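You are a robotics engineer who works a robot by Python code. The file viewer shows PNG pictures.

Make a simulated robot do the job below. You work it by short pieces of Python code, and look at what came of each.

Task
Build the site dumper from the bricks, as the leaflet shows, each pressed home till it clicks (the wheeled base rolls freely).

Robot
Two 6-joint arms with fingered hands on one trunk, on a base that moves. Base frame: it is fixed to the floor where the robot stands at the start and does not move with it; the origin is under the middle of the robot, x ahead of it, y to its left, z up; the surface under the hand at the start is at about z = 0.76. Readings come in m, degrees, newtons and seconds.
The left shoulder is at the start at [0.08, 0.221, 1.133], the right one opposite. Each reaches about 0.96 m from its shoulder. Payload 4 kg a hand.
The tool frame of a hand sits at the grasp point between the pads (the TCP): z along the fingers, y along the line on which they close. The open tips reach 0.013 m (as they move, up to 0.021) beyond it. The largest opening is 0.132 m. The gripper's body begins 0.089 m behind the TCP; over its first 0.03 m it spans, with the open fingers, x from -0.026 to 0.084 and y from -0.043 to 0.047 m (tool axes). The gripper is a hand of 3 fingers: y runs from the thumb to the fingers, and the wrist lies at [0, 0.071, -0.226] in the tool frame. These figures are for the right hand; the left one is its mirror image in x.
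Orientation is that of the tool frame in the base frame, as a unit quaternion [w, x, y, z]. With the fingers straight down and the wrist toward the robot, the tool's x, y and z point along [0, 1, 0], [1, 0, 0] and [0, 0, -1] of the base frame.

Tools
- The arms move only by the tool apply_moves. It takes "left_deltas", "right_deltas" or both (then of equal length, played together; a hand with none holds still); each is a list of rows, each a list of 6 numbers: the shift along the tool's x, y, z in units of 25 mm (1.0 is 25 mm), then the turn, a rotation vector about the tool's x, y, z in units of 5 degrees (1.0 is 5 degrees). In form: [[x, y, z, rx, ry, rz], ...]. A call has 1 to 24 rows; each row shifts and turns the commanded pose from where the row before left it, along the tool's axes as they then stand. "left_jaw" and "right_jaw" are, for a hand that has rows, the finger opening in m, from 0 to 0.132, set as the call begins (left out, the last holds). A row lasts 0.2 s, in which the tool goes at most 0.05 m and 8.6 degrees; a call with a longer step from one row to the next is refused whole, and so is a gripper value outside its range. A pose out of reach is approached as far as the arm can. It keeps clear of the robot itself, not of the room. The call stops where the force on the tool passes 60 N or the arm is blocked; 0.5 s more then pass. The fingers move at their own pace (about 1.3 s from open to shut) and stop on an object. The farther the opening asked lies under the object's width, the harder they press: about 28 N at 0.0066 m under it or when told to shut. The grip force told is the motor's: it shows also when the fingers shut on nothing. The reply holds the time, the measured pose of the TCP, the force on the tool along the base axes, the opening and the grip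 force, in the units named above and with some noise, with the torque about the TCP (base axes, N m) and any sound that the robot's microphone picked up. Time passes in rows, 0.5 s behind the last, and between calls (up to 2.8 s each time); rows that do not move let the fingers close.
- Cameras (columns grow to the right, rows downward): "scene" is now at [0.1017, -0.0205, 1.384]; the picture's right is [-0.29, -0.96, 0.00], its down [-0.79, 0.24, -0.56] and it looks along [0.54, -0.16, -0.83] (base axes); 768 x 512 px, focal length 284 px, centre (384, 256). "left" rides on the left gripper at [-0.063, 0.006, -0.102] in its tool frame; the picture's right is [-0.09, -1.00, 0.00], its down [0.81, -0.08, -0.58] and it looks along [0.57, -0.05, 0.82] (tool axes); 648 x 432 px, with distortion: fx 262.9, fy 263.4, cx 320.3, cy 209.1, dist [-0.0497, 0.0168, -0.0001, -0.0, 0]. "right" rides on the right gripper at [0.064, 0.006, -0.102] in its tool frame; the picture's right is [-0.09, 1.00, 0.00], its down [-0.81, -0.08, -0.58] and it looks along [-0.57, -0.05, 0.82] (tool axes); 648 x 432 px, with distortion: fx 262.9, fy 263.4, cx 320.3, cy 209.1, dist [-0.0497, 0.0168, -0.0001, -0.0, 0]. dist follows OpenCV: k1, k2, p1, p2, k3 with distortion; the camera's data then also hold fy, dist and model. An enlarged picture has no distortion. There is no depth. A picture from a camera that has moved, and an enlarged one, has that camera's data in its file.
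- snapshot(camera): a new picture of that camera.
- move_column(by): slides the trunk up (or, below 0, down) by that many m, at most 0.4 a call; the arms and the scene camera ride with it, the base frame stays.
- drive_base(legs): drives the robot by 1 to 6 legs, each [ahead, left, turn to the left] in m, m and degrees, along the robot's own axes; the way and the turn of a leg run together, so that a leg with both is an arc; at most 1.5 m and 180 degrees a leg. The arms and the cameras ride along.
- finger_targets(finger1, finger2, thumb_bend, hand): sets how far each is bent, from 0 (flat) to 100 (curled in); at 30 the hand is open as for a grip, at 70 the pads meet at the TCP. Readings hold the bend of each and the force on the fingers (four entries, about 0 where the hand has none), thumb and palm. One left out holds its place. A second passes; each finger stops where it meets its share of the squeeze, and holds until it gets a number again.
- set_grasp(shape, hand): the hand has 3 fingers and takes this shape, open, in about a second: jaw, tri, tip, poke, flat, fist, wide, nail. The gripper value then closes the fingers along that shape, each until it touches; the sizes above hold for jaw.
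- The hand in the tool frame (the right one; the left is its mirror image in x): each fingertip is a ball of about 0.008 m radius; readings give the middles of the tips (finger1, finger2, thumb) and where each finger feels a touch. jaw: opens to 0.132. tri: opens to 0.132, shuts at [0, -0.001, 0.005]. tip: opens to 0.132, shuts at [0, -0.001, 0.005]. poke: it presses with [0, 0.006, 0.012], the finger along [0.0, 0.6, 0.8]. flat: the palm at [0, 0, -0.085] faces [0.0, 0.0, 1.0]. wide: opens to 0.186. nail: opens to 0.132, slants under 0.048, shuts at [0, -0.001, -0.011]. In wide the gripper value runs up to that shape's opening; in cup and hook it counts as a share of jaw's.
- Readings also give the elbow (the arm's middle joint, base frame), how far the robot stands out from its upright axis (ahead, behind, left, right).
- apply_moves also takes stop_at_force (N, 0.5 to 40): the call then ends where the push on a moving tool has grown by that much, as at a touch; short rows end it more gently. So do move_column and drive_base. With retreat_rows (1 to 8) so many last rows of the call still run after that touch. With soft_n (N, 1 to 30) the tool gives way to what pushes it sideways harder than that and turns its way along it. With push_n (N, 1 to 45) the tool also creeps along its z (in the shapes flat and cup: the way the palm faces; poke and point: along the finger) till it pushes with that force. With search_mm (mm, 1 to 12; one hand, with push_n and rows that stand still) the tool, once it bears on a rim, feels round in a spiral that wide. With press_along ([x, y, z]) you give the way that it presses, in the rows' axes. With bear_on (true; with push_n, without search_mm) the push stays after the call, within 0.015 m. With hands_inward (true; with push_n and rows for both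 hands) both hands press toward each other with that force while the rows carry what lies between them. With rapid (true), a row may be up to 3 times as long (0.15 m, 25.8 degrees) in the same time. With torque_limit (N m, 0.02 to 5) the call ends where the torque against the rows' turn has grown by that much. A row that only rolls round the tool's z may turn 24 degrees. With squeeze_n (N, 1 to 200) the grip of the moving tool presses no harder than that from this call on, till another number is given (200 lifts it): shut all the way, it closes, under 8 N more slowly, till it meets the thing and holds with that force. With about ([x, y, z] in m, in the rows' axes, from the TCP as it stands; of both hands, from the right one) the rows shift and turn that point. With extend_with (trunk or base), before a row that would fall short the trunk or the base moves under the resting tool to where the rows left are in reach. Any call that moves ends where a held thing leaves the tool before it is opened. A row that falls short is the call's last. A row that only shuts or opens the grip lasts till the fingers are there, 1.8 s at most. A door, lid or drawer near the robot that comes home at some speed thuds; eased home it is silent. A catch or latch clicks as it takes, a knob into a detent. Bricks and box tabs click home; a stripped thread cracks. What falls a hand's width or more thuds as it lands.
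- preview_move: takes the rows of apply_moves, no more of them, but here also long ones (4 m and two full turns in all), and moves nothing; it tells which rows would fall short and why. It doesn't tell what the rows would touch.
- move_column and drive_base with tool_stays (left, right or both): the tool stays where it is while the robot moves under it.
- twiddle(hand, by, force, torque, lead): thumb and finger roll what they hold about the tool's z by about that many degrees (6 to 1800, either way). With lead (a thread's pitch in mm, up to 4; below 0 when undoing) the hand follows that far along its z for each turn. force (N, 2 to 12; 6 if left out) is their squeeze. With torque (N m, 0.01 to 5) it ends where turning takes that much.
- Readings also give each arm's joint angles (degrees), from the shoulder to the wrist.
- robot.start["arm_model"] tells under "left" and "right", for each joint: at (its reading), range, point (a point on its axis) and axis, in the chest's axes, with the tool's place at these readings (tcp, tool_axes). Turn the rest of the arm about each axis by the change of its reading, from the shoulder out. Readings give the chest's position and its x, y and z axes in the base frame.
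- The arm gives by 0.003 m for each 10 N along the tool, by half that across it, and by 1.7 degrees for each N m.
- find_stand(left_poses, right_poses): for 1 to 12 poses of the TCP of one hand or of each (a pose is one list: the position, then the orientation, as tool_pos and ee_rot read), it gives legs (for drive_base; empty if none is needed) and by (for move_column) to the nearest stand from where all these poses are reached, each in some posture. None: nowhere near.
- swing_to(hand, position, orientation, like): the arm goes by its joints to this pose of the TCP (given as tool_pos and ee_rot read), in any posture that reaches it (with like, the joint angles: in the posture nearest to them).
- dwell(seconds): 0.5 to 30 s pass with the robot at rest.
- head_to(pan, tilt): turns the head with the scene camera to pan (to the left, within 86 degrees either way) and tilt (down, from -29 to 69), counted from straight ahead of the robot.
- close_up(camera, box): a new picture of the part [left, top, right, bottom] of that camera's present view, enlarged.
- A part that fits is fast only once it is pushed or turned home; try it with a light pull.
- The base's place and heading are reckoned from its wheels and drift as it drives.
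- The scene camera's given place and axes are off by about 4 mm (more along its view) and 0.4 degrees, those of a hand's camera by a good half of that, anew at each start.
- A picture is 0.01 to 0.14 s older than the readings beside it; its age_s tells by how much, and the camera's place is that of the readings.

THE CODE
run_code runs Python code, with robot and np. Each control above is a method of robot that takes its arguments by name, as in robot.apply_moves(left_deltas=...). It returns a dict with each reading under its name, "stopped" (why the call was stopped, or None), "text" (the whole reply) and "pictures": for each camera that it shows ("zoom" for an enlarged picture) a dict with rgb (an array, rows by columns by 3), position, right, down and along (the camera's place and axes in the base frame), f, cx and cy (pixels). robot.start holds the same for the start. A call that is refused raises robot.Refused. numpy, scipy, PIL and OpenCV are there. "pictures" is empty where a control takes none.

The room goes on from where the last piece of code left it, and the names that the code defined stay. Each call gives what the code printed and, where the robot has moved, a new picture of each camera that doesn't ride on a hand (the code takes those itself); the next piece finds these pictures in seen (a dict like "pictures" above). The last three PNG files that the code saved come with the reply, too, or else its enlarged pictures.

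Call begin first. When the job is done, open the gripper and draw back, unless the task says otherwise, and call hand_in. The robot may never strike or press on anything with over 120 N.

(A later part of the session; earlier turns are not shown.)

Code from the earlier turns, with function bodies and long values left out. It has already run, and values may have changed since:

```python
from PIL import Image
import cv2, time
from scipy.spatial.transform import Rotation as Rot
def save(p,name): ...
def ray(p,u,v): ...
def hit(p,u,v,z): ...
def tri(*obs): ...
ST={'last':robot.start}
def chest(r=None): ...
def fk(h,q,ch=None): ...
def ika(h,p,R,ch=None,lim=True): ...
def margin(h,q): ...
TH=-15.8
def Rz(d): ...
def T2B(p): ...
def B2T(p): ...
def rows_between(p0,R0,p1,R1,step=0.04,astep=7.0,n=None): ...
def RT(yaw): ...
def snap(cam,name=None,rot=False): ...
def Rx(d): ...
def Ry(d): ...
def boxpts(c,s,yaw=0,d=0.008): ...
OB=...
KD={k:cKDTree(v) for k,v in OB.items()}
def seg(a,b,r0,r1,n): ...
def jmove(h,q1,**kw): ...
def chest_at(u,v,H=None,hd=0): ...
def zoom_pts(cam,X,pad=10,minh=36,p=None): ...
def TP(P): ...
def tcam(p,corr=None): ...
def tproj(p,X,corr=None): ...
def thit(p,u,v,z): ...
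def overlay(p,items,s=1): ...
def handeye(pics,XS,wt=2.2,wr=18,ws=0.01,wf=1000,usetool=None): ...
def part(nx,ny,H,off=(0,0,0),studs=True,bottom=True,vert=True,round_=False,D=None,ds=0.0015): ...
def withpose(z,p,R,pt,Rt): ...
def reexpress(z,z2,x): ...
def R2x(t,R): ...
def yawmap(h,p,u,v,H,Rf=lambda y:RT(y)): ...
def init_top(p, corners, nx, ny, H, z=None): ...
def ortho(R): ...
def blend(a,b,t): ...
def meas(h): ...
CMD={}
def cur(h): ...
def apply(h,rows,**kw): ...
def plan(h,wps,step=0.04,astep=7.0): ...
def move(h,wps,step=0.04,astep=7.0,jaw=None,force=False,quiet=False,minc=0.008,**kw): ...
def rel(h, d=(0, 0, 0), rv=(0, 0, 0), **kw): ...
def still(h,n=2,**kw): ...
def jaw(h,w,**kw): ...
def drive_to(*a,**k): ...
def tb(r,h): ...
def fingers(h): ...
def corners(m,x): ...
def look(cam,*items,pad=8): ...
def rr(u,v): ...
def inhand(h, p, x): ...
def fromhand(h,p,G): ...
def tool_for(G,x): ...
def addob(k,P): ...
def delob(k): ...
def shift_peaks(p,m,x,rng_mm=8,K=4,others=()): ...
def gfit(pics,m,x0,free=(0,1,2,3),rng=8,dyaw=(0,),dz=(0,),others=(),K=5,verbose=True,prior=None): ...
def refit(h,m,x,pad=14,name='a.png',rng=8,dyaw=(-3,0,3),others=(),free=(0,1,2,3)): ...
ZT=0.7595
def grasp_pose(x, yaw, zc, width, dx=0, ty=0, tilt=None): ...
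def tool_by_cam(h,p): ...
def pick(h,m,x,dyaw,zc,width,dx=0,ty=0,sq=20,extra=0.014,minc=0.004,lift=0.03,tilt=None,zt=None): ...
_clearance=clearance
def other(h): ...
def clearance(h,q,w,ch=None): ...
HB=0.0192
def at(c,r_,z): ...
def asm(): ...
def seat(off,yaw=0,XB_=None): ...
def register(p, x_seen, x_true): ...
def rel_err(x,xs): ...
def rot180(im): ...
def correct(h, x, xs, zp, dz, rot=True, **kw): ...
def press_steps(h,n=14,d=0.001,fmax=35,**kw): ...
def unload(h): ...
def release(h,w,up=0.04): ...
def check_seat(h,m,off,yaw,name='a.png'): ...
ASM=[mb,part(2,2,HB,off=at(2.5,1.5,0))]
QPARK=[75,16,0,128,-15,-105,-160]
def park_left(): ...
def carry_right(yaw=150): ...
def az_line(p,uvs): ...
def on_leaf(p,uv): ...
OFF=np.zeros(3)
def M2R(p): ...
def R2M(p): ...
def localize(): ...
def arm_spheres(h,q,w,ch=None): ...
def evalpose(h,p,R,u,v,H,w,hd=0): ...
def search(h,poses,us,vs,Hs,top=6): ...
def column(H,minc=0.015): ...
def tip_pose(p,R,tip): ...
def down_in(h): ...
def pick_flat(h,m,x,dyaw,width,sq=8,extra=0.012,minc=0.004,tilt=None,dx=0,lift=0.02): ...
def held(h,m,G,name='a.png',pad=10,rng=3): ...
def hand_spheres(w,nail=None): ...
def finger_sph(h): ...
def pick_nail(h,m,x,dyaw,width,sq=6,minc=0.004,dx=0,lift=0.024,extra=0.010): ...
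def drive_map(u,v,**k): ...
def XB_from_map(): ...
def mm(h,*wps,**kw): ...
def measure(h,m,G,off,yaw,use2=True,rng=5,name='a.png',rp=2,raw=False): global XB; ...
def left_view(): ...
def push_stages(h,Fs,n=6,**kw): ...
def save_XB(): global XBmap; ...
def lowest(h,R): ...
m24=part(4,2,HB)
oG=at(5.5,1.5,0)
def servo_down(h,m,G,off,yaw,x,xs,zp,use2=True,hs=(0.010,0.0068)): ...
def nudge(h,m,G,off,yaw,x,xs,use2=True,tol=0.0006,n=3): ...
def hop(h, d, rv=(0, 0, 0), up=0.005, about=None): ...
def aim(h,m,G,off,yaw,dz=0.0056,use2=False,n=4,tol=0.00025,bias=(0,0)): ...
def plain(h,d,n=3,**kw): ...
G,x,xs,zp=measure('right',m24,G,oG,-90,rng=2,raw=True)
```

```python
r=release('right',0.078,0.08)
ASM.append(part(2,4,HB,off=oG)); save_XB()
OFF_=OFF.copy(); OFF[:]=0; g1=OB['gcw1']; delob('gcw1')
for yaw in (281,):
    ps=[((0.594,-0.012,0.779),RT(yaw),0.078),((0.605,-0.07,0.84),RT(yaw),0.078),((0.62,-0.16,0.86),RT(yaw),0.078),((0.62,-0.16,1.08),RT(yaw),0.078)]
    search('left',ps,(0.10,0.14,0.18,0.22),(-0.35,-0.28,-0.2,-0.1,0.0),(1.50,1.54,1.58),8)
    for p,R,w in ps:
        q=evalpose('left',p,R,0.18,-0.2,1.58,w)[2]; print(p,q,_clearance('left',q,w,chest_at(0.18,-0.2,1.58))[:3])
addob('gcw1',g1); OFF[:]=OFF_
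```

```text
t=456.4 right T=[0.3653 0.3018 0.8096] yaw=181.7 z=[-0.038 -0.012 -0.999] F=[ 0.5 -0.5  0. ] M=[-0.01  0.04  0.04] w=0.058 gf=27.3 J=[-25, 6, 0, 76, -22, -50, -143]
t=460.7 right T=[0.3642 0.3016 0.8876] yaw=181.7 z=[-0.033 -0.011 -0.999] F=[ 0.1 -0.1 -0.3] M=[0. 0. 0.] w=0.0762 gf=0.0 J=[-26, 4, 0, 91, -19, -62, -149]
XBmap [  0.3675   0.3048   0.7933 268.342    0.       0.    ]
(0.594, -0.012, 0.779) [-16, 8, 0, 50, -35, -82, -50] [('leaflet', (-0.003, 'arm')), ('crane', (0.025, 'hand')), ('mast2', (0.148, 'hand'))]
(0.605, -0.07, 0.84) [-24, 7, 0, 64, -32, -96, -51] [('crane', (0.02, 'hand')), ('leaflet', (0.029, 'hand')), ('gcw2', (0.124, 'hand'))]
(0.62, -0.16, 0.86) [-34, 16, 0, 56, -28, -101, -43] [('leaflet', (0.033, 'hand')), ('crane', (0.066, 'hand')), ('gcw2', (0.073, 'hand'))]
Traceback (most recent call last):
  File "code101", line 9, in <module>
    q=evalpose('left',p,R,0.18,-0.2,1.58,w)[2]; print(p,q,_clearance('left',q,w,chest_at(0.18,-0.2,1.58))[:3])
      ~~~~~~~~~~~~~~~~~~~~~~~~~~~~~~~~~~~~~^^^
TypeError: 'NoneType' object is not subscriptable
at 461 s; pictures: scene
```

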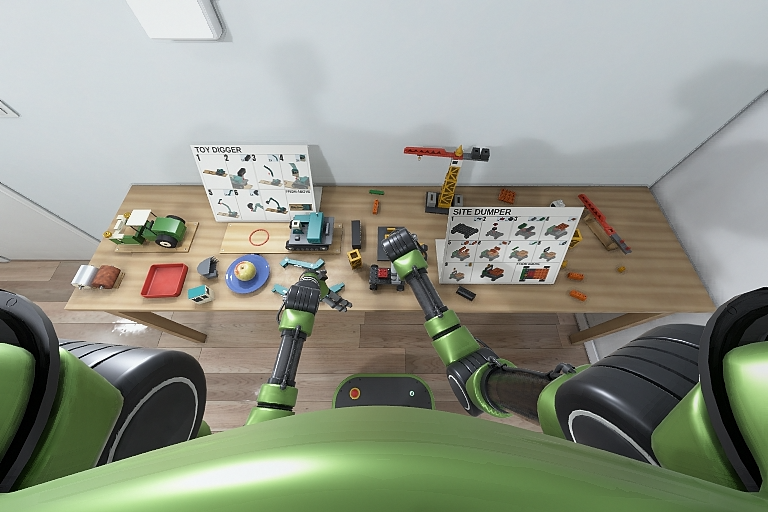

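```python
addob('gcw1',g1); OFF[:]=OFF_
def _arm_spheres(h,q,w,ch=None):
    p,R,pts=fk(h,q,ch); H=hand_spheres(w)[:-4]; H=np.vstack([H,seg((0,.02,-.165),(0,.05,-.2),.039,.039,3)]); H=np.c_[H[:,:3]@R.T+p,H[:,3]]
    W=pts[5]; f=pts[4]-W; f/=np.linalg.norm(f); e=R@np.array([0,-.643,.766]); a=np.cross(f,e); a/=np.linalg.norm(a)+1e-9
    H=np.vstack([H,np.r_[W+a*.018,.043],np.r_[W-a*.018,.043]])
    A=np.array(seg(W+f*.035,W+f*.065,.042,.04,2)+seg(W+f*.09,W+f*.18,.03,.03,5)+seg(W+f*.2,pts[3],.044,.055,5)+seg(pts[3],pts[1],.055,.06,7))
    S=np.vstack([H,A]); S[:,:3]=S[:,:3]@Rz(-TH).T; return S,len(H)
def with_map(fn):
    o=OFF.copy(); OFF[:]=0; g=OB['gcw1']; delob('gcw1')
    try: return fn()
    finally: OFF[:]=o; addob('gcw1',g)
def job():
    res=[]
    for h in ('left','right'):
        for yaw,w in ((101,.078),(281,.078),(191,.046),(11,.046)):
            for ty in (-12,0,12):
                R=RT(yaw)@Ry(ty); p=(0.594,-0.012,0.779)
                for u in (0.08,0.15,0.22):
                    for v in (np.arange(-0.3,0.45,0.1) if h=='left' else np.arange(-0.45,0.8,0.1)):
                        for H in (1.35,1.43,1.51,1.58):
                            e=evalpose(h,p,R,u,v,H,w)
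                            if e and e[0]>8 and e[2][3]>20: res.append((e[1][1][0],h,yaw,ty,u,round(v,2),H,e[0],e[1],e[2]))
    seen_={}
    for o in sorted(res,key=lambda o:-o[0]):
        k=o[1:4]; seen_[k]=seen_.get(k,0)+1
        if seen_[k]<=2 and o[0]>0.012: print(o)
with_map(job)
```

```text
at 461 s; pictures: none, as the robot has not moved
```

```python
def _arm_spheres2(h,q,w,ch=None):
    p,R,pts=fk(h,q,ch); H=hand_spheres(w)[:-4]; H=np.vstack([H,seg((0,.02,-.165),(0,.05,-.2),.039,.039,3)]); H=np.c_[H[:,:3]@R.T+p,H[:,3]]
    W=pts[5]; f=pts[4]-W; f/=np.linalg.norm(f); e=R@np.array([0,-.643,.766]); a=np.cross(f,e); a/=np.linalg.norm(a)+1e-9
    H=np.vstack([H,np.r_[W+a*.018,.043],np.r_[W-a*.018,.043]])
    A=np.array(seg(W+f*.035,W+f*.065,.042,.04,2)+seg(W+f*.09,W+f*.18,.03,.03,5)+seg(W+f*.2,pts[3],.044,.055,5)+seg(pts[3],pts[1],.055,.06,7))
    S=np.vstack([H,A]); S[:,:3]=S[:,:3]@Rz(-TH).T; return S,len(H)
_arm_spheres=_arm_spheres2
def job2():
    for h,yaw,st in [('left',281,(0.18,-0.2,1.58)),('left',281,(0.2,0.2,1.55)),('left',101,(0.2,0.25,1.5)),('right',281,(0.2,-0.38,1.55))]:
        e=evalpose(h,(0.594,-0.012,0.779),RT(yaw),*st,0.078); print(h,yaw,st,e)
        if e:
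            S,n=arm_spheres(h,e[2],0.078,chest_at(*st))
            for k in ('leaflet','crane'):
                d,j=KD[k].query(S[:,:3]); d=d-S[:,3]; i=d.argmin(); print('   ',k,round(d[i],3),'sphere',i,'of',n,S[i],OB[k][j[i]])
with_map(job2)
```

```text
left 281 (0.18, -0.2, 1.58) (33, ('leaflet', (0.003, 'arm')), [-16, 8, 0, 50, -35, -82, -50])
    leaflet 0.001 sphere 48 of 45 [ 0.513  -0.0521  1.0609  0.03  ] [ 0.503  -0.0547  1.032 ]
    crane 0.025 sphere 36 of 45 [0.6686 0.0016 0.9151 0.018 ] [0.6925 0.0375 0.912 ]
left 281 (0.2, 0.2, 1.55) None
left 101 (0.2, 0.25, 1.5) (28, ('leaflet', (0.004, 'arm')), [-54, 32, 0, 30, 35, -29, 129])
    leaflet 0.005 sphere 46 of 45 [0.5478 0.1005 1.0392 0.04  ] [0.503  0.1023 1.032 ]
    crane 0.021 sphere 39 of 45 [0.6722 0.0049 0.9235 0.018 ] [0.6925 0.0375 0.92  ]
right 281 (0.2, -0.38, 1.55) None
at 461 s; pictures: none, as the robot has not moved
```

```python
r=park_left()
r=mm('right',(0.30,0.33,0.98,195)); r=mm('right',(0.22,0.40,1.0,RT(215)@Ry(-10)))
r=still('right'); pA=snap('right','a.png',rot=True)
r=mm('right',(0.25,0.42,1.0,RT(215)@Ry(-10)@Rx(25)))
r=still('right'); pB=snap('right','b.png',rot=True)
```

```text
t=466.2 left T=[-0.021   0.9778  1.1709] yaw=286.4 z=[ 0.076  0.026 -0.997] F=[-0.3 -0.1  0.2] M=[ 0.02 -0.01 -0.01] w=0.1319 gf=0.1 J=[75, 16, 0, 129, -14, -106, -160]
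t=467.5 right T=[0.2932 0.3553 0.9802] yaw=198.5 z=[ 0.003 -0.006 -1.   ] F=[-0.3  0.4  0. ] M=[0. 0. 0.] w=0.0762 gf=0.0 J=[-36, -1, 0, 112, -14, -74, -160]
t=469.0 right T=[0.2076 0.4225 0.9984] yaw=218.2 z=[-0.107  0.135 -0.985] F=[ 0.6 -0.6 -0.7] M=[0.   0.02 0.02] w=0.0762 gf=0.0 J=[-42, -4, 0, 118, 3, -74, -168]
t=470.8 right T=[0.2376 0.4431 1.0007] yaw=213.6 z=[ 0.233  0.389 -0.891] F=[ 0.2 -0.5 -1. ] M=[ 0.01  0.03 -0.02] w=0.0763 gf=0.0 J=[-45, -14, 0, 119, -9, -40, -160]
at 471 s; pictures: scene, a.png, b.png
```

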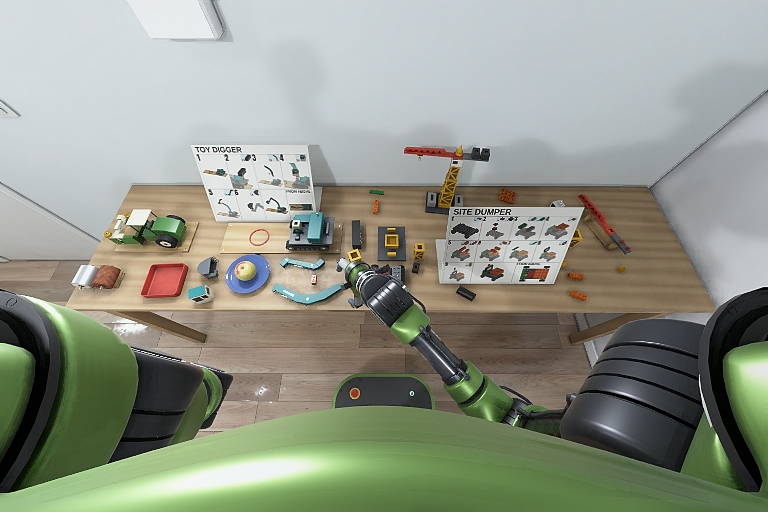

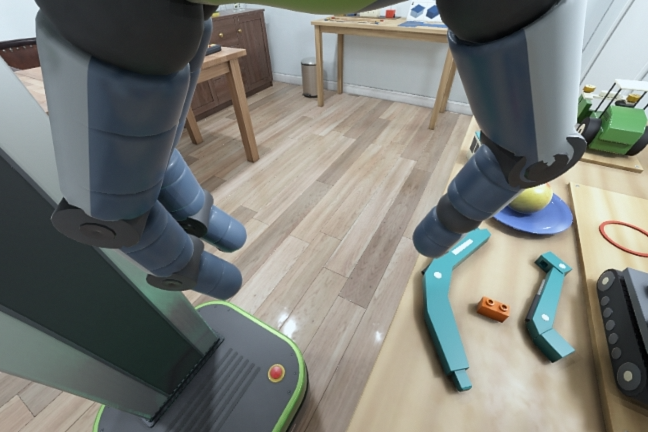

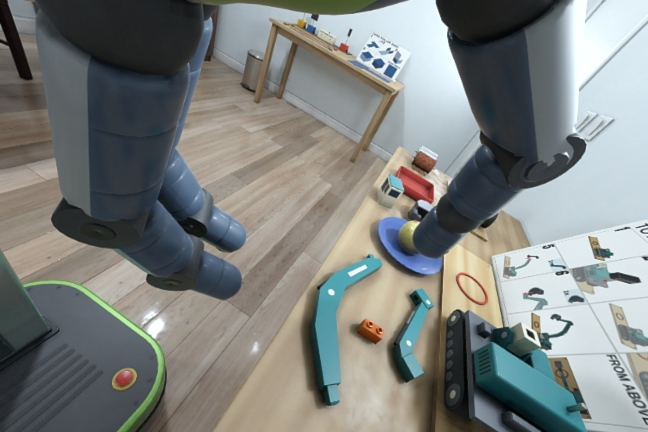

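```python
scn=seen['scene']; c,C=chest()
X,res=tri((pA,*rr(277,373)),(scn,355,393)); print('button',C.T@(X-c*[1,1,0]),res)
for uv in [(222,340),(150,425),(305,370)]: print(uv,C.T@(hit(pA,*rr(*uv),X[2]-0.01)-c*[1,1,0]))
# follow the column's left-front edge upward
for uv in [(200,318),(150,262),(40,105),(0,58)]:
    o,d=ray(pA,*rr(*uv)); o=C.T@(o-c*[1,1,0]); d=C.T@d
    for yy in (0.09,): t=(yy-o[1])/d[1]; print(uv,o+d*t, 'az',np.degrees(np.arctan2(d[1],d[0])))
print(o)
```

```text
button [0.1533 0.1354 0.2325] [np.float64(0.0018992165908302966), np.float64(0.0018992165908302662)]
(222, 340) [-0.0672  0.125   0.2222]
(150, 425) [-0.0734 -0.1409  0.2219]
(305, 370) [0.2192 0.1833 0.2226]
(200, 318) [0.046  0.09   0.5659] az 167.5567622408379
(150, 262) [0.0139 0.09   0.7407] az 168.5461036907547
(40, 105) [0.0622 0.09   1.0073] az 166.98975980324246
(0, 58) [0.0572 0.09   1.0427] az 167.1703197768433
[0.4062 0.0105 1.0897]
at 471 s; pictures: none, as the robot has not moved
```

```python
def job():
    res=[]
    for h in ('left','right'):
        for yaw,w in ((101,.078),(281,.078),(191,.046),(11,.046)):
            for ty in (-12,-6,0,6,12):
                R=RT(yaw)@Ry(ty); p=(0.594,-0.012,0.779)
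                Hs=hand_spheres(w)[:-4]; W=(Hs[:,:3]@R.T+T2B(p))@Rz(-TH).T
                if min((KD[k].query(W)[0]-Hs[:,3]).min() for k in ('leaflet','crane'))<0.012: continue
                for u in (0.16,0.21,0.26):
                    for v in (np.arange(-0.3,0.5,0.07) if h=='left' else np.arange(-0.45,0.95,0.07)):
                        for H in (1.35,1.43,1.51,1.58):
                            e=evalpose(h,p,R,u,v,H,w)
                            if e and e[0]>8 and e[2][3]>18: res.append((e[1][1][0],h,yaw,ty,u,round(v,2),H,e[0],e[1],e[2]))
    seen_={}
    for o in sorted(res,key=lambda o:-o[0]):
        k=o[1:4]; seen_[k]=seen_.get(k,0)+1
        if seen_[k]<=3 and o[0]>0.008: print(o)
with_map(job)
```

```text
(0.02, 'right', 281, -6, 0.16, np.float64(-0.17), 1.51, 26, ('crane', (0.02, 'hand')), [-39, 31, 0, 28, 48, -54, 92])
(0.02, 'right', 281, -6, 0.16, np.float64(0.04), 1.58, 34, ('crane', (0.02, 'hand')), [-15, 18, 0, 36, 45, -65, 72])
(0.02, 'right', 281, -6, 0.21, np.float64(-0.1), 1.58, 26, ('crane', (0.02, 'hand')), [-36, 23, 0, 28, 53, -51, 82])
(0.019, 'left', 281, -6, 0.16, np.float64(-0.3), 1.58, 39, ('leaflet', (0.019, 'arm')), [0, 14, 0, 41, -40, -75, -64])
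(0.018, 'left', 281, -6, 0.16, np.float64(-0.23), 1.58, 36, ('crane', (0.018, 'hand')), [-10, 16, 0, 39, -36, -79, -57])
(0.016, 'left', 281, -6, 0.16, np.float64(-0.16), 1.58, 29, ('crane', (0.016, 'hand')), [-19, 21, 0, 31, -31, -81, -49])
at 471 s; pictures: none, as the robot has not moved
```

```python
def path_eval(h,wps,st,w,q0=None,step=0.02):
    ch=chest_at(*st); out=[]; q=q0
    for (p0,R0),(p1,R1) in zip(wps[:-1],wps[1:]):
        _,poses=rows_between(T2B(p0),R0,T2B(p1),R1,step,5); worst=None; mg=99
        for p,R in poses:
            S=[s for s in ika(h,p,R,ch) if s[5]<0]
            if not S: print('  no ik at',B2T(p)); return
            q=S[0]; mg=min(mg,margin(h,q)); c=_clearance(h,q,w,ch)[:2]
            if worst is None or c[0][1][0]<worst[0][1][0]: worst=c
        print('  to',p1,'margin',round(mg),worst,np.round(q).astype(int).tolist())
RG=RT(281)@Ry(-6)
def job():
    for st in [(0.16,0.04,1.58),(0.16,-0.05,1.56)]:
        print(st); path_eval('right',[((0.45,-0.25,1.13),RT(250)),((0.63,-0.22,1.09),RT(255)),((0.63,-0.2,0.93),RT(265)@Ry(-6)),((0.615,-0.13,0.835),RT(272)@Ry(-6)),((0.594,-0.03,0.825),RG),((0.594,-0.012,0.81),RG),((0.594,-0.012,0.779),RG)],st,0.076)
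        print(evalpose('left',(0.58,0.38,0.97),RT(195)@Ry(40),*st,0.132))
with_map(job)
```

```text
(0.16, 0.04, 1.58)
  no ik at [ 0.468 -0.247  1.126]
(19, ('digger', (0.129, 'hand')), [46, -6, 0, 92, 53, -70, 153])
(0.16, -0.05, 1.56)
  to (0.63, -0.22, 1.09) margin 3 [('leaflet', (0.065, 'hand')), ('crane', (0.195, 'hand'))] [3, 2, 0, 116, 40, -104, 117]
  to (0.63, -0.2, 0.93) margin 12 [('leaflet', (0.056, 'hand')), ('crane', (0.094, 'hand'))] [0, 4, 0, 86, 40, -92, 98]
  to (0.615, -0.13, 0.835) margin 26 [('leaflet', (0.037, 'hand')), ('crane', (0.068, 'hand'))] [-10, 8, 0, 65, 42, -77, 89]
  to (0.594, -0.03, 0.825) margin 39 [('crane', (0.029, 'hand')), ('leaflet', (0.035, 'arm'))] [-24, 13, 0, 56, 43, -71, 90]
  to (0.594, -0.012, 0.81) margin 46 [('crane', (0.02, 'hand')), ('leaflet', (0.031, 'arm'))] [-26, 16, 0, 49, 44, -66, 89]
  to (0.594, -0.012, 0.779) margin 32 [('crane', (0.02, 'hand')), ('leaflet', (0.027, 'arm'))] [-26, 22, 0, 34, 48, -60, 81]
(23, ('digger', (0.129, 'hand')), [55, 4, 0, 84, 54, -79, 149])
at 471 s; pictures: none, as the robot has not moved
```

```python
r=mm('right',(0.30,0.25,1.05,165)); r=column(1.56)
r=jmove('right',[0,4,0,112,-30,-100,-140])
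r=jmove('right',[3,3,0,112,38,-100,118])
r=drive_map(-0.12,-0.05); r=drive_map(0.15,-0.05); tb(r,'right'); print(R2M(B2T(r['right_tool_pos'])))
ST['d2']=np.zeros(6)
r=mm('left',(0.45,0.50,1.12,RT(245)@Ry(15)),(0.58,0.38,0.98,RT(195)@Ry(40)))
snap('left','a.png',rot=True); snap('right','b.png',rot=True)
```

```text
t=473.6 right T=[0.2961 0.2757 1.0478] yaw=168.5 z=[-0.004  0.001 -1.   ] F=[-0.2 -0.6 -0.4] M=[0.03 0.01 0.  ] w=0.0763 gf=0.0 J=[-30, 0, 0, 124, -27, -93, -144]
chest 1.5597 None
t=477.0 right T=[0.3268 0.075  1.0728] yaw=130.2 z=[-0.211  0.006 -0.977] F=[ 0.1 -1.1  0.7] M=[ 0.03 -0.02 -0.01] w=0.0763 gf=0.0 J=[0, 4, 0, 112, -30, -100, -140]
t=489.2 right T=[0.345  0.1739 1.0717] yaw=254.7 z=[-0.006 -0.02  -1.   ] F=[-0.7 -1.2 -0.1] M=[-0.01 -0.   -0.02] w=0.0763 gf=0.0 J=[3, 3, 0, 112, 38, -100, 118]
stand (array([-0.1031, -0.0423]), 4.100000000000001) None
localize [19.54 36.44  3.46] inliers 218 of 317
 map stand [-0.1209 -0.0454]
stand (array([ 0.1631, -0.0387]), 4.0) None
localize [15.57 37.35  3.57] inliers 147 of 243
 map stand [ 0.1489 -0.0585]
t=495.1 right T=[ 0.6583 -0.1801  1.0723] yaw=254.9 z=[-0.002 -0.012 -1.   ] F=[-0.1  0.4  0.9] M=[ 0.02  0.03 -0.02] w=0.0763 gf=0.0 J=[3, 3, 0, 112, 38, -100, 118]
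[ 0.6344 -0.2304  1.0723]
Traceback (most recent call last):
  File "code108", line 7, in <module>
    r=mm('left',(0.45,0.50,1.12,RT(245)@Ry(15)),(0.58,0.38,0.98,RT(195)@Ry(40)))
  File "code82", line 13, in mm
    return move(h,W,**kw)
  File "code41", line 38, in move
    if not ok and not force: raise RuntimeError('path: '+info)
                             ^^^^^^^^^^^^^^^^^^^^^^^^^^^^^^^^^
RuntimeError: path: jump at 6/14 [  64.   -3.    0.  126.   11.  -82. -171.]->[  63.   -3.    0.  123. -163.   81.    5.]
at 495 s; pictures: scene, 1275_zoom.png, 1278_zoom.png
```

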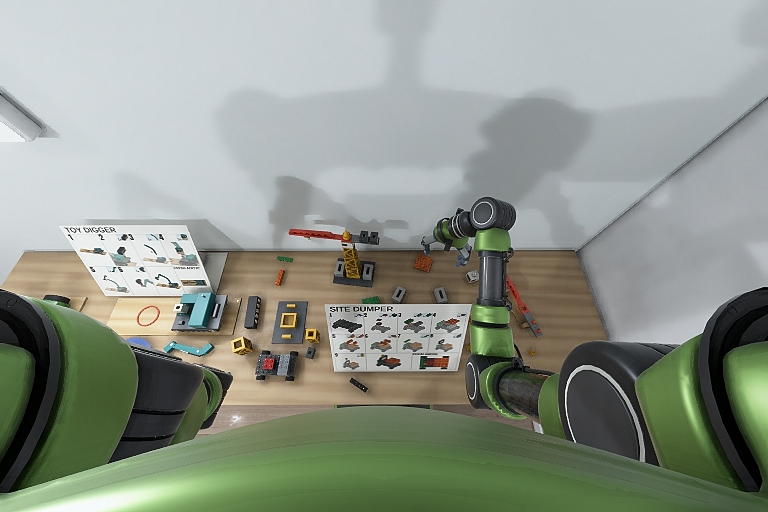

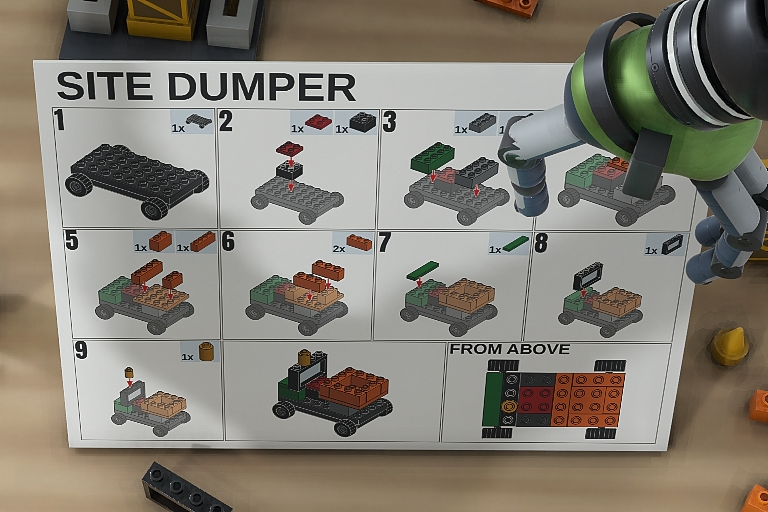

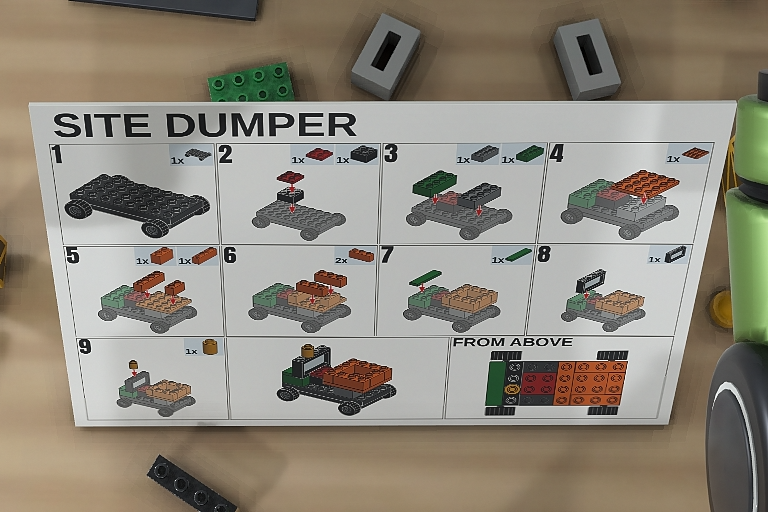

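```python
def mpose(p,R): return T2B(M2R(p)),(RT(R+OFF[2]) if np.isscalar(R) else Rz(OFF[2])@R)
def qfor(h,p,R):
    S=[q for q in ika(h,*mpose(p,R)) if q[5]<0]; return S[0] if S else None
q=qfor('left',(0.57,0.42,1.0),RT(190)@Ry(40)); print(q)
r=jmove('left',[70,16,0,112,30,-95,150])
r=jmove('left',q)
pl=snap('left','a.png',rot=True); snap('right','b.png',rot=True)
```

```text
[ 56.6965  11.9991   0.      79.579   53.7714 -86.4074 147.1109]
t=509.7 left T=[0.4236 0.6344 1.1693] yaw=210.8 z=[ 0.074 -0.03  -0.997] F=[-0.5 -0.5  0. ] M=[0.01 0.   0.  ] w=0.1319 gf=0.1 J=[70, 16, 0, 112, 30, -95, 150]
t=511.7 left T=[0.5558 0.4648 0.9982] yaw=193.6 z=[ 0.152 -0.624 -0.767] F=[-0.1 -0.5  0.8] M=[-0.03  0.03  0.  ] w=0.1319 gf=0.0 J=[57, 12, 0, 80, 54, -86, 147]
at 512 s; pictures: scene, a.png, b.png
```

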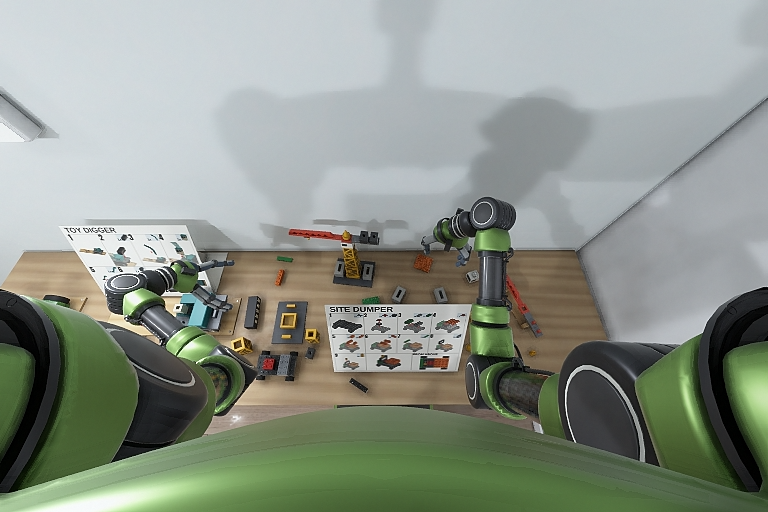

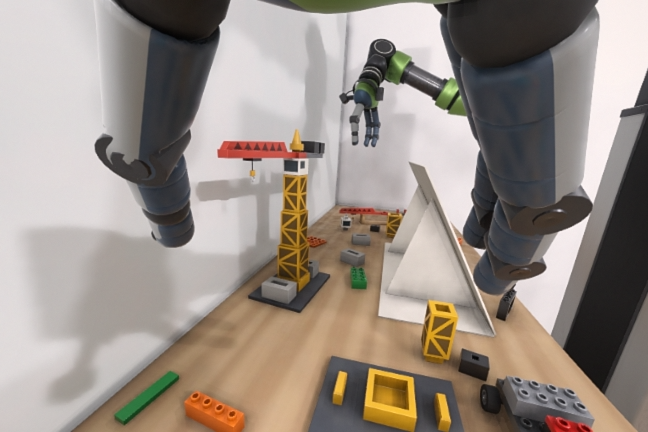

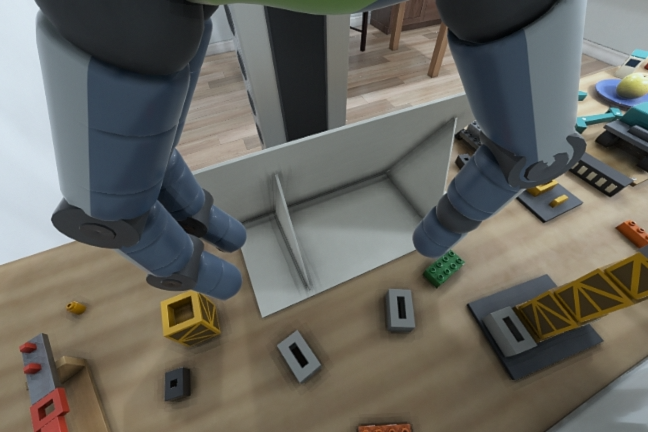

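```python
def obs_overlay(p,keys,sph=None):
    im=p['rgb'].copy()
    for k in keys:
        for a in tproj(p,M2R(OB[k][::3])): cv2.circle(im,(int(a[0]),int(a[1])),1,(255,0,255),-1)
    if sph is not None:
        o,Rc=tcam(p)
        for s in sph:
            X=M2R(s[:3]); a=tproj(p,X)[0]; dd=(X-o)@Rc[:,2]
            if dd>0.05: cv2.circle(im,(int(a[0]),int(a[1])),int(p['f']*s[3]/dd),(0,255,0),1)
    return im
xn=np.r_[M2R((0.594,-0.012,ZT)),101+OFF[2],0,0]
xn,z=refit('right',m24,xn,pad=30,rng=12,dyaw=range(-9,10,3),name=None); print(R2M(xn[:3]),xn[3]-OFF[2])
zg=zoom_pts('right',TP(M2R(np.array([[0.58,-0.15,0.77],[0.66,0.03,0.77],[0.57,0.03,0.77],[0.66,-0.15,0.77]]))),5); save(dict(rgb=overlay(zg,[(m24,xn)])),'b.png')
r=mm('right',(0.63,-0.2,0.93,RT(265)@Ry(-6)),step=0.02,stop_at_force=6)
def gapview(name):
    z=zoom_pts('left',TP(M2R(np.array([[0.45,0.0,0.76],[0.76,0.0,0.76],[0.5,0.0,1.12],[0.72,0.0,1.12]]))),4)
    r=ST['last']; S,n=arm_spheres('right',r['right_joint angles'],r['right_grip_width'])
    Image.fromarray(np.hstack([rot180(z['rgb']),rot180(obs_overlay(z,['crane','leaflet'],S))])).save(name)
gapview('a.png')
```

```text
mfit [0.6046 0.0423 0.7601] [106.31   0.     0.  ] score 0.580
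[ 0.5947 -0.0051  0.7601] 102.74588931384382
t=518.0 right T=[ 0.6516 -0.1506  0.9303] yaw=268.8 z=[-0.103 -0.001 -0.995] F=[ 0.2  0.6 -0.6] M=[-0.01 -0.01 -0.02] w=0.0763 gf=0.0 J=[0, 6, 0, 85, 40, -91, 98]
at 518 s; pictures: scene, b.png, a.png
```

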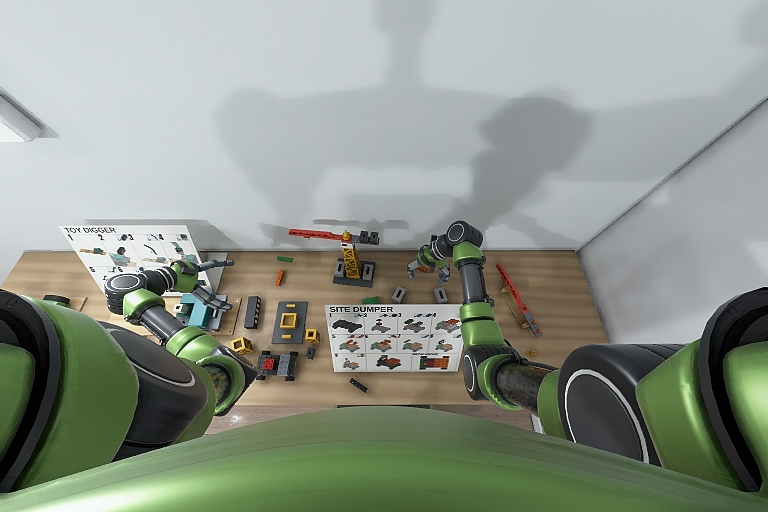

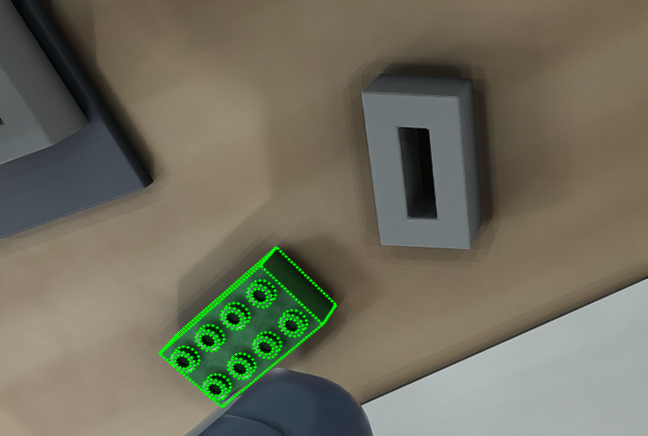

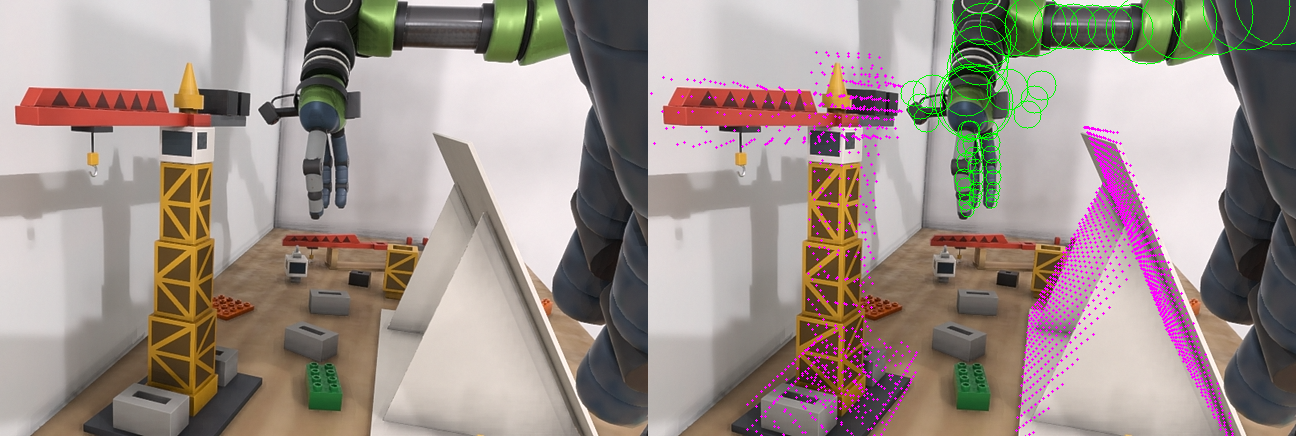

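```python
Q=np.array([R2M(thit(zg,*uv,0.785)) for uv in [(362,94),(460,96),(470,249),(380,245)]]); print(Q)
e=(Q[2]+Q[3]-Q[0]-Q[1])/2; addob('gcw1',boxpts(np.r_[Q.mean(0)[:2],0.7725],(np.linalg.norm(e),np.linalg.norm(Q[1]-Q[0]),0.025),np.degrees(np.arctan2(e[1],e[0])),d=0.004))
gp,gR=grasp_pose(xn,xn[3]+180,0.0148,0.064,0,-5)
r=mm('right',(0.615,-0.13,0.84,RT(272)@Ry(-6)),step=0.02,stop_at_force=6)
r=move('right',[(gp+T2B((0.002,-0.025,0.045)),gR),(gp+[0,0,0.035],gR)],step=0.012,stop_at_force=5,jaw=0.076)
r=still('right'); print(clearance('right',r['right_joint angles'],0.076)[:3]); gapview('b.png')
xn,z=refit('right',m24,xn,rng=5,dyaw=(0,))
```

```text
[[ 0.6548 -0.1085  0.785 ]
 [ 0.6401 -0.1396  0.785 ]
 [ 0.5904 -0.113   0.785 ]
 [ 0.6059 -0.0826  0.785 ]]
t=523.3 right T=[ 0.6325 -0.0818  0.8399] yaw=275.1 z=[-0.109 -0.016 -0.994] F=[-0.2  0.5  0.7] M=[-0.01  0.01  0.02] w=0.0763 gf=0.0 J=[-10, 10, 0, 64, 42, -77, 90]
t=529.2 right T=[0.6039 0.0426 0.8136] yaw=286.6 z=[-0.077 -0.051 -0.996] F=[ 0.3  0.1 -0.9] M=[ 0.01 -0.02  0.  ] w=0.0754 gf=0.1 J=[-28, 18, 0, 48, 43, -66, 89]
[('crane', (0.009, 'hand')), ('leaflet', (0.033, 'arm')), ('gcw1', (0.033, 'hand'))]
mfit [0.6041 0.0418 0.7592] [106.42   0.     0.  ] score 0.538
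at 530 s; pictures: scene, b.png, a.png
```

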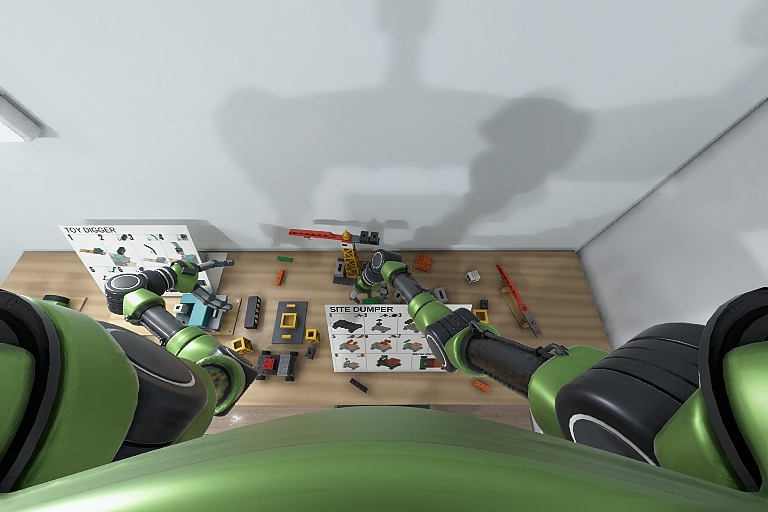

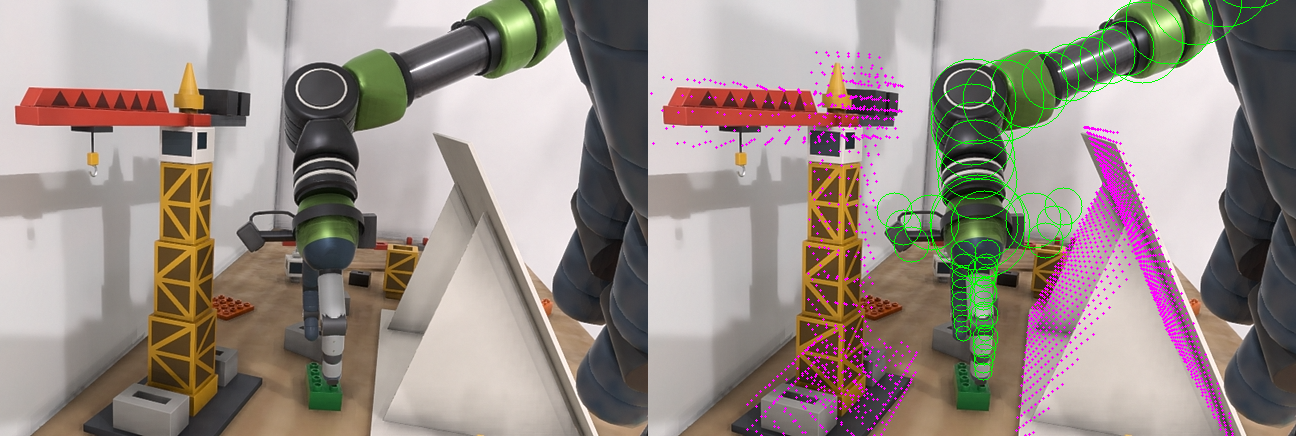

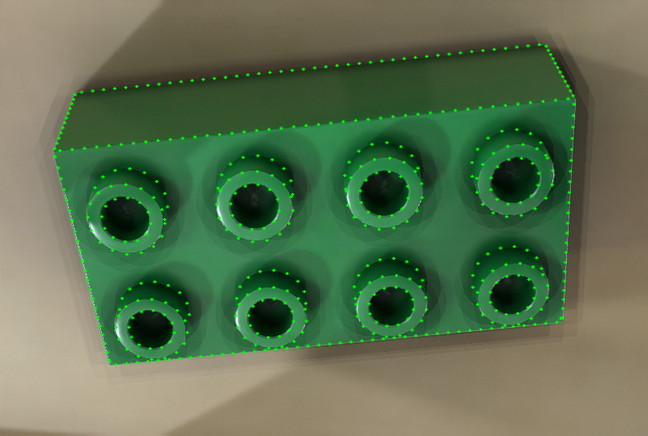

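```python
_hs=hand_spheres
def hand_spheres(w,nail=None,h='right'):
    S=_hs(w,nail).copy(); i=np.where(S[:,0]<-0.06)[0]; S[i,0]=-0.047; S[i,3]=0.014
    j=np.where((S[:,0]<-0.04)&(S[:,1]<-0.02))[0]; S[j,0]=-0.03
    if h=='left': S[:,0]*=-1
    return S
def _arm_spheres2(h,q,w,ch=None):
    p,R,pts=fk(h,q,ch); H=hand_spheres(w,None,h)[:-4]; H=np.vstack([H,seg((0,.02,-.165),(0,.05,-.2),.039,.039,3)]); H=np.c_[H[:,:3]@R.T+p,H[:,3]]
    W=pts[5]; f=pts[4]-W; f/=np.linalg.norm(f); e=R@np.array([0,-.643,.766]); a=np.cross(f,e); a/=np.linalg.norm(a)+1e-9
    H=np.vstack([H,np.r_[W+a*.018,.045],np.r_[W-a*.018,.045]])
    A=np.array(seg(W+f*.035,W+f*.065,.043,.042,2)+seg(W+f*.09,W+f*.18,.032,.032,5)+seg(W+f*.2,pts[3],.044,.055,5)+seg(pts[3],pts[1],.055,.06,7))
    S=np.vstack([H,A]); S[:,:3]=S[:,:3]@Rz(-TH).T; return S,len(H)
_arm_spheres=_arm_spheres2
G=pick('right',m24,xn,180,0.0148,0.064,dx=0.001,ty=-5,sq=22,extra=0.011,minc=0.002)
```

```text
mfit [0.6049 0.0411 0.7592] [106.37   0.     0.  ] score 0.539
t=533.2 right T=[0.6107 0.0406 0.778 ] yaw=286.6 z=[-0.079 -0.05  -0.996] F=[-1.  -0.8  0.1] M=[0.02 0.02 0.03] w=0.0747 gf=0.1 J=[-27, 28, 0, 24, 48, -56, 77]
t=535.0 right T=[0.6108 0.0406 0.778 ] yaw=286.6 z=[-0.079 -0.05  -0.996] F=[ 0.6 -1.3  0.2] M=[ 0.01  0.03 -0.01] w=0.0579 gf=21.7 J=[-27, 28, 0, 24, 48, -56, 77]
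  tips [[0.0121, 0.0386, 0.0048], [-0.0125, 0.038, 0.0046], [0.0, -0.0371, 0.0033]] forces [10.2, 10.5, 0.0, 0.1, 20.9, 0.0] touch [[0.0089, 0.0327, 0.0056], [-0.0103, 0.0322, 0.0052], [-0.0004, -0.0313, 0.0038]]
t=536.4 right T=[0.6098 0.0412 0.8089] yaw=286.6 z=[-0.079 -0.05  -0.996] F=[ 0.1  0.5 -0.9] M=[0.01 0.   0.  ] w=0.0579 gf=22.1 J=[-27, 20, 0, 44, 43, -65, 87]
mfit [0.6045 0.0396 0.7898] [105.51   0.59   0.83] score 0.530
 in hand [-0.0031  0.0008  0.0181] up [-0.077  0.041 -0.996] X [ 0.016 -0.999 -0.042]
at 537 s; pictures: scene, a.png, b.png
```

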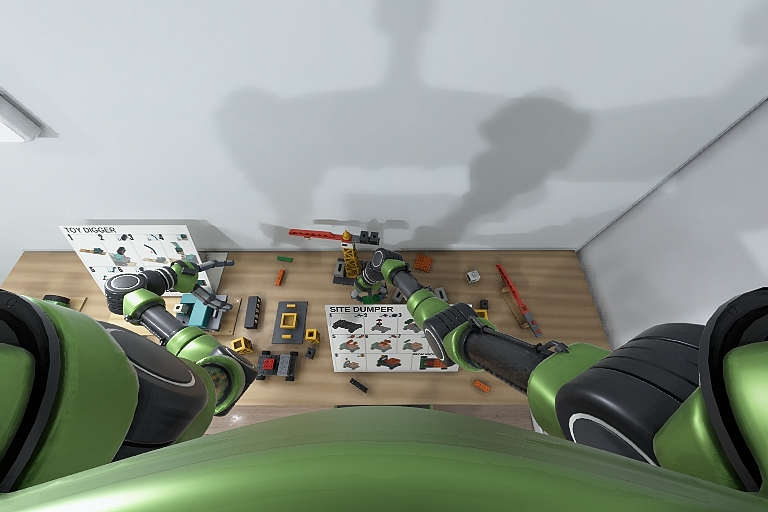

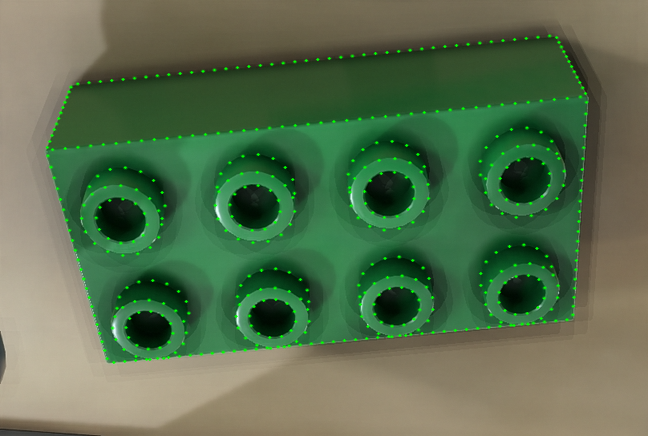

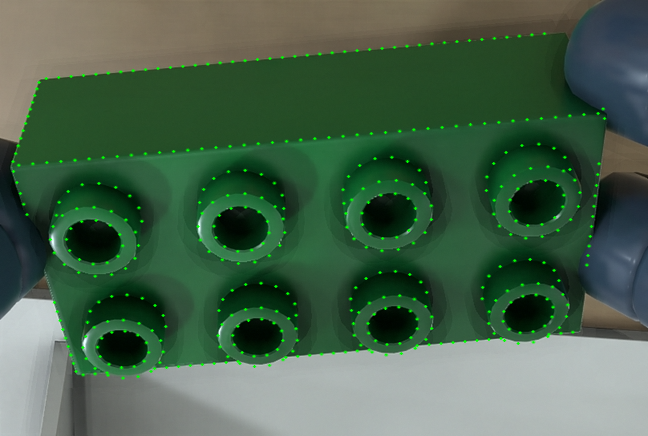

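```python
r=mm('right',(0.600,-0.04,0.835,RT(281)@Ry(-5)),(0.615,-0.13,0.85,RT(272)@Ry(-6)),step=0.015,stop_at_force=6)
r=mm('right',(0.63,-0.2,0.93,RT(265)@Ry(-6)),(0.63,-0.23,1.10,255),step=0.025)
r=jmove('left',[70,16,0,112,30,-95,150]); r=jmove('left',QPARK)
r=drive_map(-0.16,-0.05); r=drive_map(-0.16,0.25); fingers('right')
```

```text
t=542.6 right T=[ 0.6325 -0.0818  0.8483] yaw=275.6 z=[-0.1   -0.007 -0.995] F=[-0.5 -0.2  0.7] M=[ 0.01  0.   -0.02] w=0.0578 gf=22.1 J=[-10, 8, 0, 67, 42, -78, 91]
t=545.6 right T=[ 0.6531 -0.1818  1.0994] yaw=258.6 z=[-0.     0.006 -1.   ] F=[ 0.7  0.6 -0.4] M=[0.01 0.   0.  ] w=0.0578 gf=22.3 J=[4, 4, 0, 116, 41, -106, 118]
t=547.7 left T=[0.4263 0.6356 1.1682] yaw=210.9 z=[ 0.076 -0.037 -0.996] F=[ 0.2  0.2 -0.3] M=[ 0.04 -0.03 -0.02] w=0.1319 gf=0.1 J=[70, 16, 0, 112, 30, -95, 150]
t=561.9 left T=[0.294  0.6259 1.2395] yaw=286.4 z=[ 0.068  0.024 -0.997] F=[-0.4 -0.1  0.3] M=[-0.02  0.    0.03] w=0.1319 gf=0.1 J=[75, 16, 0, 128, -15, -106, -160]
stand (array([-0.1562, -0.05  ]), 4.200000000000001) None
localize [15.06 38.86  3.85] inliers 176 of 253
 map stand [-0.1698 -0.0485]
stand (array([-0.1689,  0.2455]), 4.200000000000001) None
localize [14.76 38.98  4.11] inliers 43 of 96
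 map stand [-0.1609  0.2497]
  tips [[0.012, 0.0362, 0.0037], [-0.0117, 0.0366, 0.004], [-0.0005, -0.0384, 0.0048]] forces [10.3, 10.6, 0.0, 0.0, 21.0, 0.0] touch [[0.0089, 0.0305, 0.0035], [-0.0118, 0.0305, 0.0049], [-0.0005, -0.0321, 0.0042]]
at 568 s; pictures: scene, 1365_zoom.png, 1368_zoom.png
```

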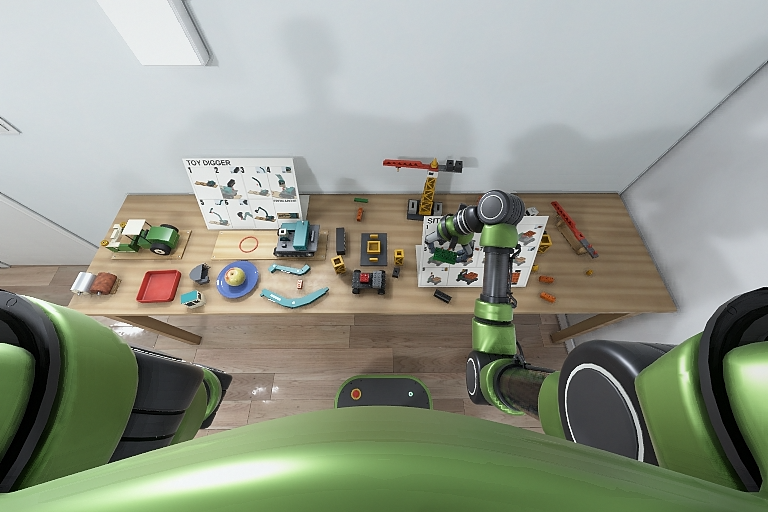

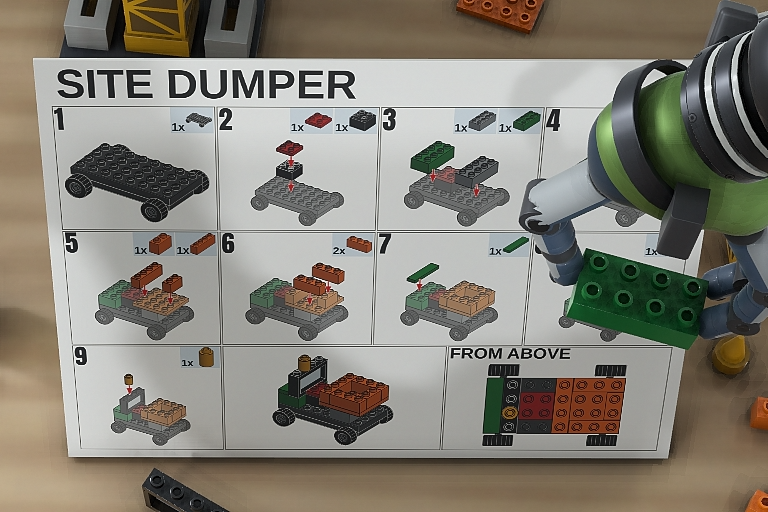

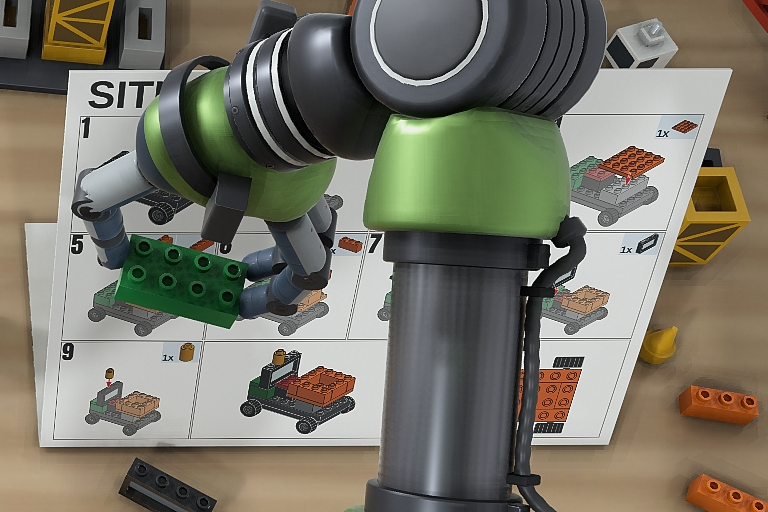

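```python
def put_down(h,m,G,xm,w,via=(),minc=0.005):
    x=np.r_[M2R((xm[0],xm[1],ZT)),xm[2]+OFF[2],0,0]; tp,tR=tool_for(G,x)
    r=move(h,[mpose(*v) for v in via]+[(tp+[0,0,0.06],tR),(tp+[0,0,0.008],tR)],step=0.025,minc=minc)
    r=rel(h,(0,0,-0.014),step=0.0012,stop_at_force=2.5,minc=0.002)
    r=jaw(h,w); r=still(h,1); CMD.pop(h,None); r=rel(h,(0,0,0.05),step=0.012,minc=0.002); r=still(h,1)
    return refit(h,m,x,rng=5,dyaw=(0,))[0]
xn=put_down('right',m24,G,(0.305,0.17,118),0.078,via=[((0.30,0.15,0.98),275)])
xn_map=np.r_[R2M(xn[:3]),xn[3]-OFF[2]]; print(xn_map)
r=mm('right',(0.29,0.13,0.95,280),(0.30,0.10,1.07,260))
r=jmove('right',[-5,4,0,112,-30,-100,-135])
r=column(1.50); r=drive_map(-0.15,0.315)
```

```text
t=571.3 right T=[0.3038 0.2042 0.7838] yaw=303.3 z=[-0.04  -0.075 -0.996] F=[-0.1 -0.7 -0.4] M=[0.01 0.01 0.  ] w=0.0578 gf=21.9 J=[-13, 21, 0, 37, 36, -77, 61]
t=573.5 right T=[0.3064 0.2029 0.7779] yaw=303.2 z=[-0.043 -0.074 -0.996] F=[-0.9 -0.1  0.1] M=[ 0.01  0.   -0.01] w=0.0576 gf=22.3 J=[-13, 23, 0, 33, 36, -75, 60] >> stopped in row 9 (right hand): the force on the tool changed by as much as was asked; the commanded pose now lies on the row's line, as far along as the tool got
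t=576.8 right T=[0.3041 0.2018 0.8285] yaw=303.3 z=[-0.043 -0.074 -0.996] F=[-0.7 -0.3  0.2] M=[-0.03 -0.01 -0.02] w=0.0785 gf=0.1 J=[-13, 15, 0, 56, 35, -87, 68]
mfit [0.2998 0.2002 0.7582] [121.71   0.     0.  ] score 0.509
[  0.3034   0.171    0.7582 117.5989]
t=579.4 right T=[0.3002 0.1277 1.0726] yaw=264.2 z=[ 0.004 -0.002 -1.   ] F=[-0.4 -0.2 -0.5] M=[-0.01 -0.    0.  ] w=0.0785 gf=0.0 J=[0, 0, 0, 115, 41, -103, 114]
t=592.1 right T=[0.3186 0.046  1.0723] yaw=132.0 z=[-0.173  0.024 -0.985] F=[ 1.5 -0.5 -0.9] M=[-0.    0.01 -0.01] w=0.0785 gf=0.0 J=[-5, 4, 0, 112, -30, -100, -135]
chest 1.5013 None
stand (array([-0.1599,  0.3124]), 4.0) None
localize [14.96 38.48  4.39] inliers 96 of 153
 map stand [-0.1452  0.3191]
at 596 s; pictures: scene, a.png
```

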